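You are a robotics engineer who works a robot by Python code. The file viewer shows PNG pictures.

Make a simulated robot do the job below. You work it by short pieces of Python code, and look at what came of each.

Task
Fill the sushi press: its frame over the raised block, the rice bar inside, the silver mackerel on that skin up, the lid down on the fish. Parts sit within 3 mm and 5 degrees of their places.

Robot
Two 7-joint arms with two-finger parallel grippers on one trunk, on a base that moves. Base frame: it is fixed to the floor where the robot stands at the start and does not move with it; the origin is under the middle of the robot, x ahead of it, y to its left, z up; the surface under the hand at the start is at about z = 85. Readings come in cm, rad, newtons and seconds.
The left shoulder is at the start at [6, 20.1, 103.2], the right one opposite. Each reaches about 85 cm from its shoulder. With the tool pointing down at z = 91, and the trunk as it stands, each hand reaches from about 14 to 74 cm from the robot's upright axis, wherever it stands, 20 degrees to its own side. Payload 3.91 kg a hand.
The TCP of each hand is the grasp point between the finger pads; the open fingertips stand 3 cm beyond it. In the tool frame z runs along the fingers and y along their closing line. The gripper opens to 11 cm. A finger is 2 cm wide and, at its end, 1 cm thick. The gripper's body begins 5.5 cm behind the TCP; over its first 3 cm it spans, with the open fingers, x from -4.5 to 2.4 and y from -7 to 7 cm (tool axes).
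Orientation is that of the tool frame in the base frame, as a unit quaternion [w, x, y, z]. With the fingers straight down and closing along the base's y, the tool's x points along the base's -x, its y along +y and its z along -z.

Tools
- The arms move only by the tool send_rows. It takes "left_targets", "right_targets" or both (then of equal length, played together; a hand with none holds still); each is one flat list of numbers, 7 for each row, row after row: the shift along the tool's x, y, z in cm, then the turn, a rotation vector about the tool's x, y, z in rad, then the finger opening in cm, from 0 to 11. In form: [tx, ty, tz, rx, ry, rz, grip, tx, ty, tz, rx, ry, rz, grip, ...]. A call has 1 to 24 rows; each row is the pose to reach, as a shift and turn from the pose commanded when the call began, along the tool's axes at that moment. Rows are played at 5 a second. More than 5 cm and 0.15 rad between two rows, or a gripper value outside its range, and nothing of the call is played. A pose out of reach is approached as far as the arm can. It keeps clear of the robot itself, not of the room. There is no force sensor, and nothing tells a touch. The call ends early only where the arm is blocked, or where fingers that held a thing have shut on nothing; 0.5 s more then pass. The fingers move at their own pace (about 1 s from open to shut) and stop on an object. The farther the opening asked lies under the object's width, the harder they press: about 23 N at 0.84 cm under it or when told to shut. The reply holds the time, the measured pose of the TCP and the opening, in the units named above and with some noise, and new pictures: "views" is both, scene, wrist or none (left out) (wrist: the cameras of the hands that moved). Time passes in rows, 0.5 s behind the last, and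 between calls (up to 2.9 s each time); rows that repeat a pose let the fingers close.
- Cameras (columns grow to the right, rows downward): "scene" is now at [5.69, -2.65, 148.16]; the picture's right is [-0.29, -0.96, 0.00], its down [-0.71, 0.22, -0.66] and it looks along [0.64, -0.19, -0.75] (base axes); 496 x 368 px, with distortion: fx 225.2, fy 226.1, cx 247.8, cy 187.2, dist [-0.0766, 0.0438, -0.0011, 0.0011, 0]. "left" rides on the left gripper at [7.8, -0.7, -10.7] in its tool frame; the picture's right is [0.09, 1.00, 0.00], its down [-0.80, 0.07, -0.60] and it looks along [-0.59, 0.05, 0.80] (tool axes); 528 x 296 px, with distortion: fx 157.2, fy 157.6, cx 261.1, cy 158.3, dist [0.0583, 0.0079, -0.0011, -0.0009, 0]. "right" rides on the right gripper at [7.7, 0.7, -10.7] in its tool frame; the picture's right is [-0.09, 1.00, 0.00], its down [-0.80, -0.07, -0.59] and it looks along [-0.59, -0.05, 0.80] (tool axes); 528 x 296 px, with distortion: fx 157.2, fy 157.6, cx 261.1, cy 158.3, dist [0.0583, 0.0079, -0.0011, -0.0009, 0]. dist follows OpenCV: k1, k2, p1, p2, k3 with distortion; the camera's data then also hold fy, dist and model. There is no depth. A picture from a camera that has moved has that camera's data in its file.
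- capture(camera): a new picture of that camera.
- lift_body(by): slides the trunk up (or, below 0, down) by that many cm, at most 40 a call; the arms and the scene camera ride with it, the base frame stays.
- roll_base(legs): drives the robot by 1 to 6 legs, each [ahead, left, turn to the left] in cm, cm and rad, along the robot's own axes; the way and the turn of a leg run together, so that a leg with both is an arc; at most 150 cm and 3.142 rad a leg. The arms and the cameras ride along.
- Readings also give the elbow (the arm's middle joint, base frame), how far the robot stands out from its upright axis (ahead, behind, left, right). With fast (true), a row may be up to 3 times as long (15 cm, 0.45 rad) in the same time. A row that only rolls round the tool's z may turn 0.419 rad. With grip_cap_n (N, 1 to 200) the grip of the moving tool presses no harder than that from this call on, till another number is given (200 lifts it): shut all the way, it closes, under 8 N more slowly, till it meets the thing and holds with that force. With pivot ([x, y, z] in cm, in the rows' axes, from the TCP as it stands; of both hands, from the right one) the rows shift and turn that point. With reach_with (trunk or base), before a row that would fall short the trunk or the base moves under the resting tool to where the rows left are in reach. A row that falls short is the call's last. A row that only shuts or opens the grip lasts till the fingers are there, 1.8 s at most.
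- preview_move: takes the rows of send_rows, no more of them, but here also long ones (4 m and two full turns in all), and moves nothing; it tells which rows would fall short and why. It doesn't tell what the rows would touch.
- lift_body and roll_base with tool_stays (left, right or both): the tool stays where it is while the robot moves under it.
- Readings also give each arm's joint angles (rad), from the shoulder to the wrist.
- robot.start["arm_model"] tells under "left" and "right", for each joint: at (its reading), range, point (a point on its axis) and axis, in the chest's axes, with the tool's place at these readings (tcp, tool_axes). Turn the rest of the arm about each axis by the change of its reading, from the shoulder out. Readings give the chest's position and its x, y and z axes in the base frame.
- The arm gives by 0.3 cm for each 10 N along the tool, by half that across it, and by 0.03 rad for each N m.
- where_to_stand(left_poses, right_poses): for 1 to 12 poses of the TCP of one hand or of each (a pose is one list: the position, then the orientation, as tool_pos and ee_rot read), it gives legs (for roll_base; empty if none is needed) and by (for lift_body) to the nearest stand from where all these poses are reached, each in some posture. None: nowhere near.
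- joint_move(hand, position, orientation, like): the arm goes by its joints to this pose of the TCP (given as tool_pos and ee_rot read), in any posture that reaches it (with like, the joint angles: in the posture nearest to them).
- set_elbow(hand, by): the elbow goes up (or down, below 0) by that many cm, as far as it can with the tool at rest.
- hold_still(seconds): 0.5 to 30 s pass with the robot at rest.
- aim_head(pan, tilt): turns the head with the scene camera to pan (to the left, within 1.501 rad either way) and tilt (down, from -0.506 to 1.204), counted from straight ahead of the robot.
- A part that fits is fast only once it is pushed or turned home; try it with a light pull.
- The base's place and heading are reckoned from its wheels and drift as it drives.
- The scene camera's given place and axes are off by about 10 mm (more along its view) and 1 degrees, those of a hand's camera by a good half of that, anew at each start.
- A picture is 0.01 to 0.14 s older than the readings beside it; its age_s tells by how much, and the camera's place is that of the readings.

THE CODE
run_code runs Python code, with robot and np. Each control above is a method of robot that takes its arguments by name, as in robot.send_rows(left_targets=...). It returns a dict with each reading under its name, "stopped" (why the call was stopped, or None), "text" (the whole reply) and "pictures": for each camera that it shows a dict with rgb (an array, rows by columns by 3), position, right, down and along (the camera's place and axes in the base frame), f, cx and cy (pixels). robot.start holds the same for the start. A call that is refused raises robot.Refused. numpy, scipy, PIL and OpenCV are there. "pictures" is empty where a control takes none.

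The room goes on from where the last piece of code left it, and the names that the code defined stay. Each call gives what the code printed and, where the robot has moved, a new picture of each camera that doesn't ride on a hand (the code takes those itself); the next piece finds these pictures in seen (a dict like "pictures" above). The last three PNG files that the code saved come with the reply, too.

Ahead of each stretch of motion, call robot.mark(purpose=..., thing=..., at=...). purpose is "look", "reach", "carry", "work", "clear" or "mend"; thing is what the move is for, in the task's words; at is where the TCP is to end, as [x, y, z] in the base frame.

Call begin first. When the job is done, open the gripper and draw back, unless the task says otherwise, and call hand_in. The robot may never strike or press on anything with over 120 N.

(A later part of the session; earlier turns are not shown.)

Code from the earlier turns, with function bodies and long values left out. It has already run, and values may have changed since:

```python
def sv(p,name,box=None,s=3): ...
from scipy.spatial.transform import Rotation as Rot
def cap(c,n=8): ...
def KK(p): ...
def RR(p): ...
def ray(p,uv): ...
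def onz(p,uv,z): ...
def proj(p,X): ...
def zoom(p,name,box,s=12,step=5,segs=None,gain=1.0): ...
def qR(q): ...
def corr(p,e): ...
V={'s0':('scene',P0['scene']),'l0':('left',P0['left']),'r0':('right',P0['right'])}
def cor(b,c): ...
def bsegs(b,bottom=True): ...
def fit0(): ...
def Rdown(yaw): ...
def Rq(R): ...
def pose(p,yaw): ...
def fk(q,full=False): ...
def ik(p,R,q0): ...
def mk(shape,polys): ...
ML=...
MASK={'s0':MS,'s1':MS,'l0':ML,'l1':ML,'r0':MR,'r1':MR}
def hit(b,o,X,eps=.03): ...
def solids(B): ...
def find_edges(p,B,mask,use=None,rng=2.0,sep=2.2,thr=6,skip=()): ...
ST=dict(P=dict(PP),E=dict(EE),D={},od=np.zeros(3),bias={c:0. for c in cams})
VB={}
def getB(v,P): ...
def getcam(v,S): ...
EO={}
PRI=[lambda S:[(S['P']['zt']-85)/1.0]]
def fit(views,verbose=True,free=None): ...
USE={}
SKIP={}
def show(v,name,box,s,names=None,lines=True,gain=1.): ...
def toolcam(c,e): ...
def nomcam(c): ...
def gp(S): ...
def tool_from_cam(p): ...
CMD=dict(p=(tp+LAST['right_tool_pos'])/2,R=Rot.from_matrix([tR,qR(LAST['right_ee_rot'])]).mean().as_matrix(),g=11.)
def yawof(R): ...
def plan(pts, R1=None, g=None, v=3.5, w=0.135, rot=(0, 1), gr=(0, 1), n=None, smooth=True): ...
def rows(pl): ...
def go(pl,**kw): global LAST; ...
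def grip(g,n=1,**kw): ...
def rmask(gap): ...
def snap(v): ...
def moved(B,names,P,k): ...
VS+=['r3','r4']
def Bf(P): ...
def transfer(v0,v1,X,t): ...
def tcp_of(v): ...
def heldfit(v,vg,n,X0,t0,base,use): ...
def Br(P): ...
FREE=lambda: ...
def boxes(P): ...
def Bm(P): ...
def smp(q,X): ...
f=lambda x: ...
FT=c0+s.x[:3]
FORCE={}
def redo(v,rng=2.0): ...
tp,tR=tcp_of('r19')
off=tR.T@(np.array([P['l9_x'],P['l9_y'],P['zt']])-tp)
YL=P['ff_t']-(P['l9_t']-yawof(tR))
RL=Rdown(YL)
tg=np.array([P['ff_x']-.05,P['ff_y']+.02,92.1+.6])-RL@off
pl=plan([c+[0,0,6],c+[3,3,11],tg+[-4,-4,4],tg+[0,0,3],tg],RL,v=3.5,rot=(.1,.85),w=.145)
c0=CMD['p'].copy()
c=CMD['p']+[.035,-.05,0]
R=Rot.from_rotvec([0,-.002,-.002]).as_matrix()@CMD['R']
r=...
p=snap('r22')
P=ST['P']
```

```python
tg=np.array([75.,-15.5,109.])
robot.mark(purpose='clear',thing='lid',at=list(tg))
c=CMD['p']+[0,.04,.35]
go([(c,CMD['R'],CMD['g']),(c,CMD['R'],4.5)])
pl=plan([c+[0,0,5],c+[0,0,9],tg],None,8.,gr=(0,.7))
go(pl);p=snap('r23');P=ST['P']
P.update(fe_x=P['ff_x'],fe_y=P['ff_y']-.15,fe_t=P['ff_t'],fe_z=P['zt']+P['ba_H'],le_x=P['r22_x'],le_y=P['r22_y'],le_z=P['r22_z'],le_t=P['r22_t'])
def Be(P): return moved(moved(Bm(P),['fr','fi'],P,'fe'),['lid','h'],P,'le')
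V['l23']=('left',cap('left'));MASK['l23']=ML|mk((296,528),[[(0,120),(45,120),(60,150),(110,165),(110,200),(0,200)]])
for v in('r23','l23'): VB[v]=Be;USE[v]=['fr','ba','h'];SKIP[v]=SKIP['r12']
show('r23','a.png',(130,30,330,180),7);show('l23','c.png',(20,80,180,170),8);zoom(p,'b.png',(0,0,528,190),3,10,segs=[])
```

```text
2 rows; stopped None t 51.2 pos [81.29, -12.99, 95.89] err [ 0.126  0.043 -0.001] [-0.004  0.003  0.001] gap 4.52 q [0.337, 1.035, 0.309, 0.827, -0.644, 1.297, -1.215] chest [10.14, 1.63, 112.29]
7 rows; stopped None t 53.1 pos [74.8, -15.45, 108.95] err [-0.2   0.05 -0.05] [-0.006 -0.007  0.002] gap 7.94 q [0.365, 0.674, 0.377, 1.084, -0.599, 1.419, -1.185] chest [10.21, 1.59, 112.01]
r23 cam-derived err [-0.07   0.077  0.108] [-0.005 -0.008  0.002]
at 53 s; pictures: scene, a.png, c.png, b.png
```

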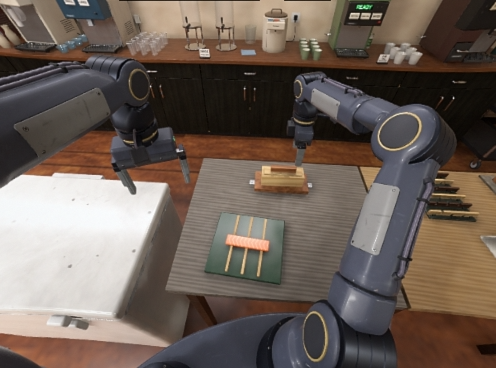

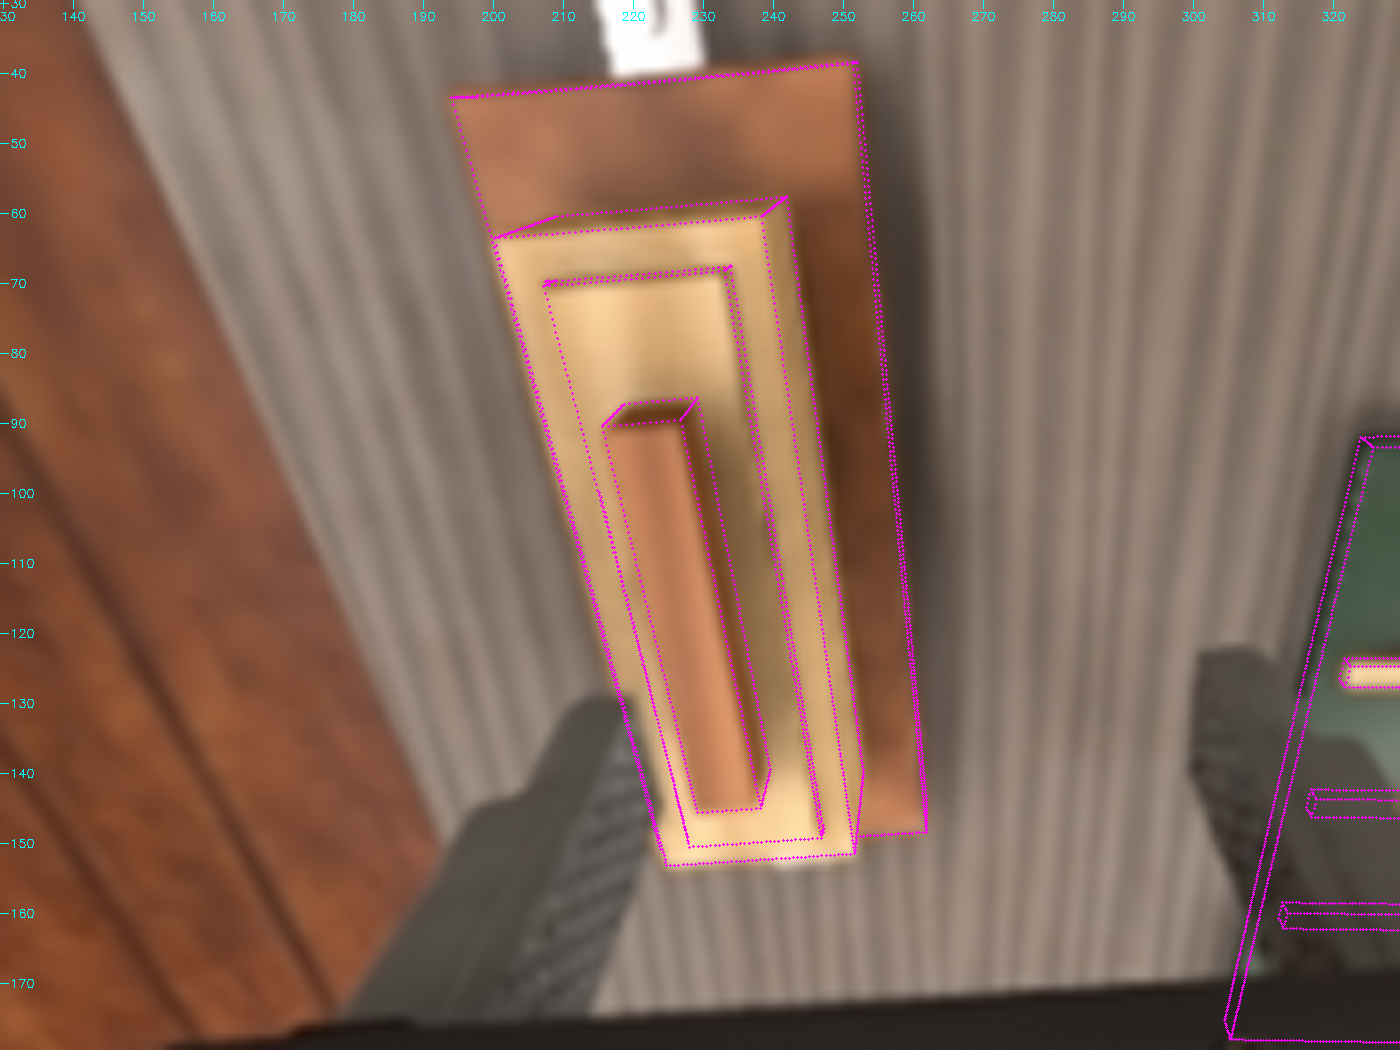

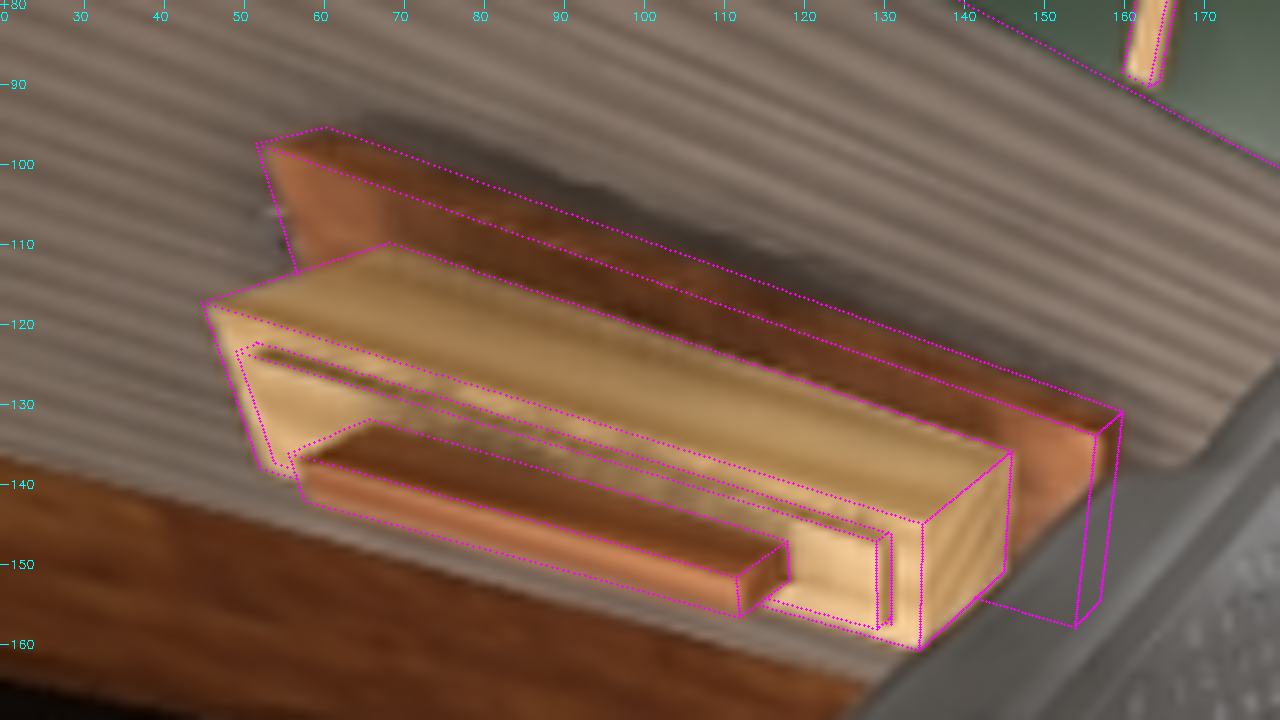

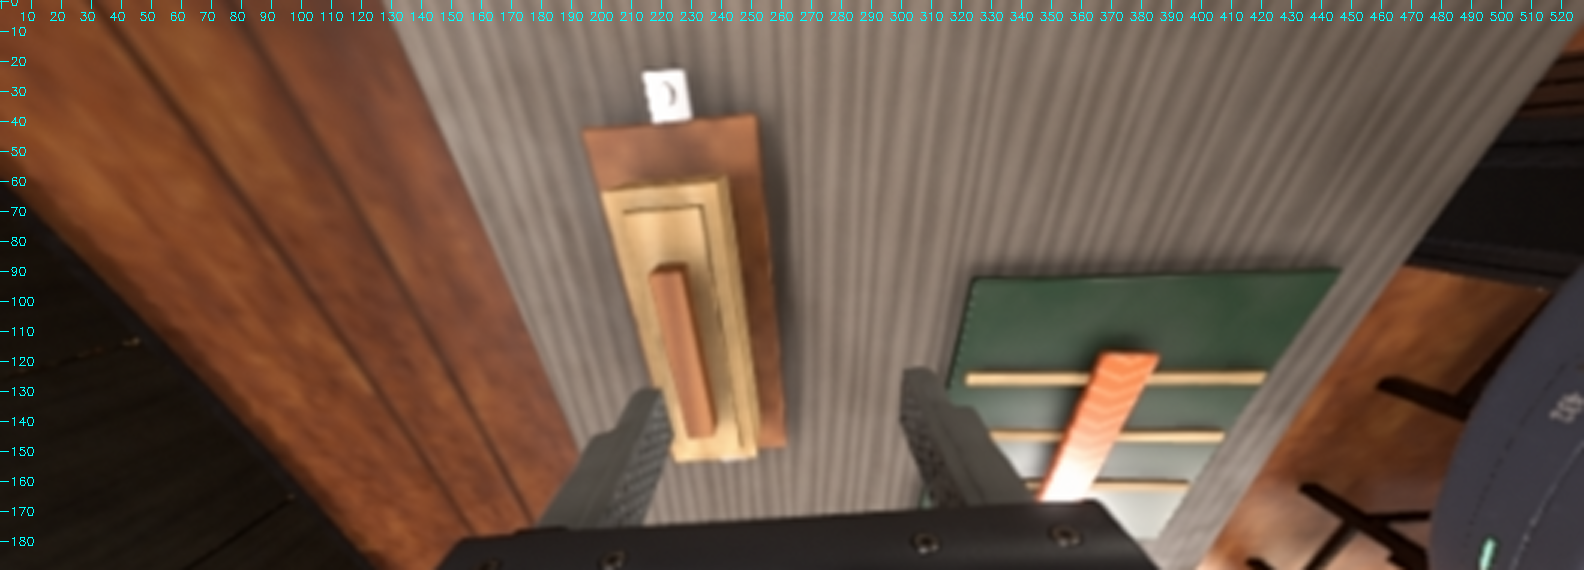

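```python
VS.remove('r22');VS+=['r23','l23'];MASK['l23']=ML
for v in('r23','l23'):USE[v]=['fr','ba','h','k0','k1','k2']
for rg in[2.5,1.3]:
    redo('r23',rg);redo('l23',rg);fit(VS,verbose=False,free=FREE())
P=ST['P'];b=np.array([P['ba_x'],P['ba_y'],P['zt']+P['ba_H']])
for k in('fe','le'):print(k,np.array([P[k+'_x'],P[k+'_y'],P[k+'_z']])-b,np.degrees(P[k+'_t']-P['ba_t']-np.pi/2))
print('fish top',FT-b,'expected stack',P['bl_H'],P['rk_H']+P['ri_H']-P['k_H'],P['rk_H']+.65-P['k_H'])
```

```text
fe [0.044 0.061 0.161] 0.08456866583589553
le [ 0.103 -0.039  4.352] 0.03614727156267082
fish top [-0.087  0.002  4.191] expected stack 1.2242243460257003 2.1526102041728032 0.8172584483208589
at 53 s; pictures: none, as the robot has not moved
```

Request:
hand_in()

```text
Handed in.
```

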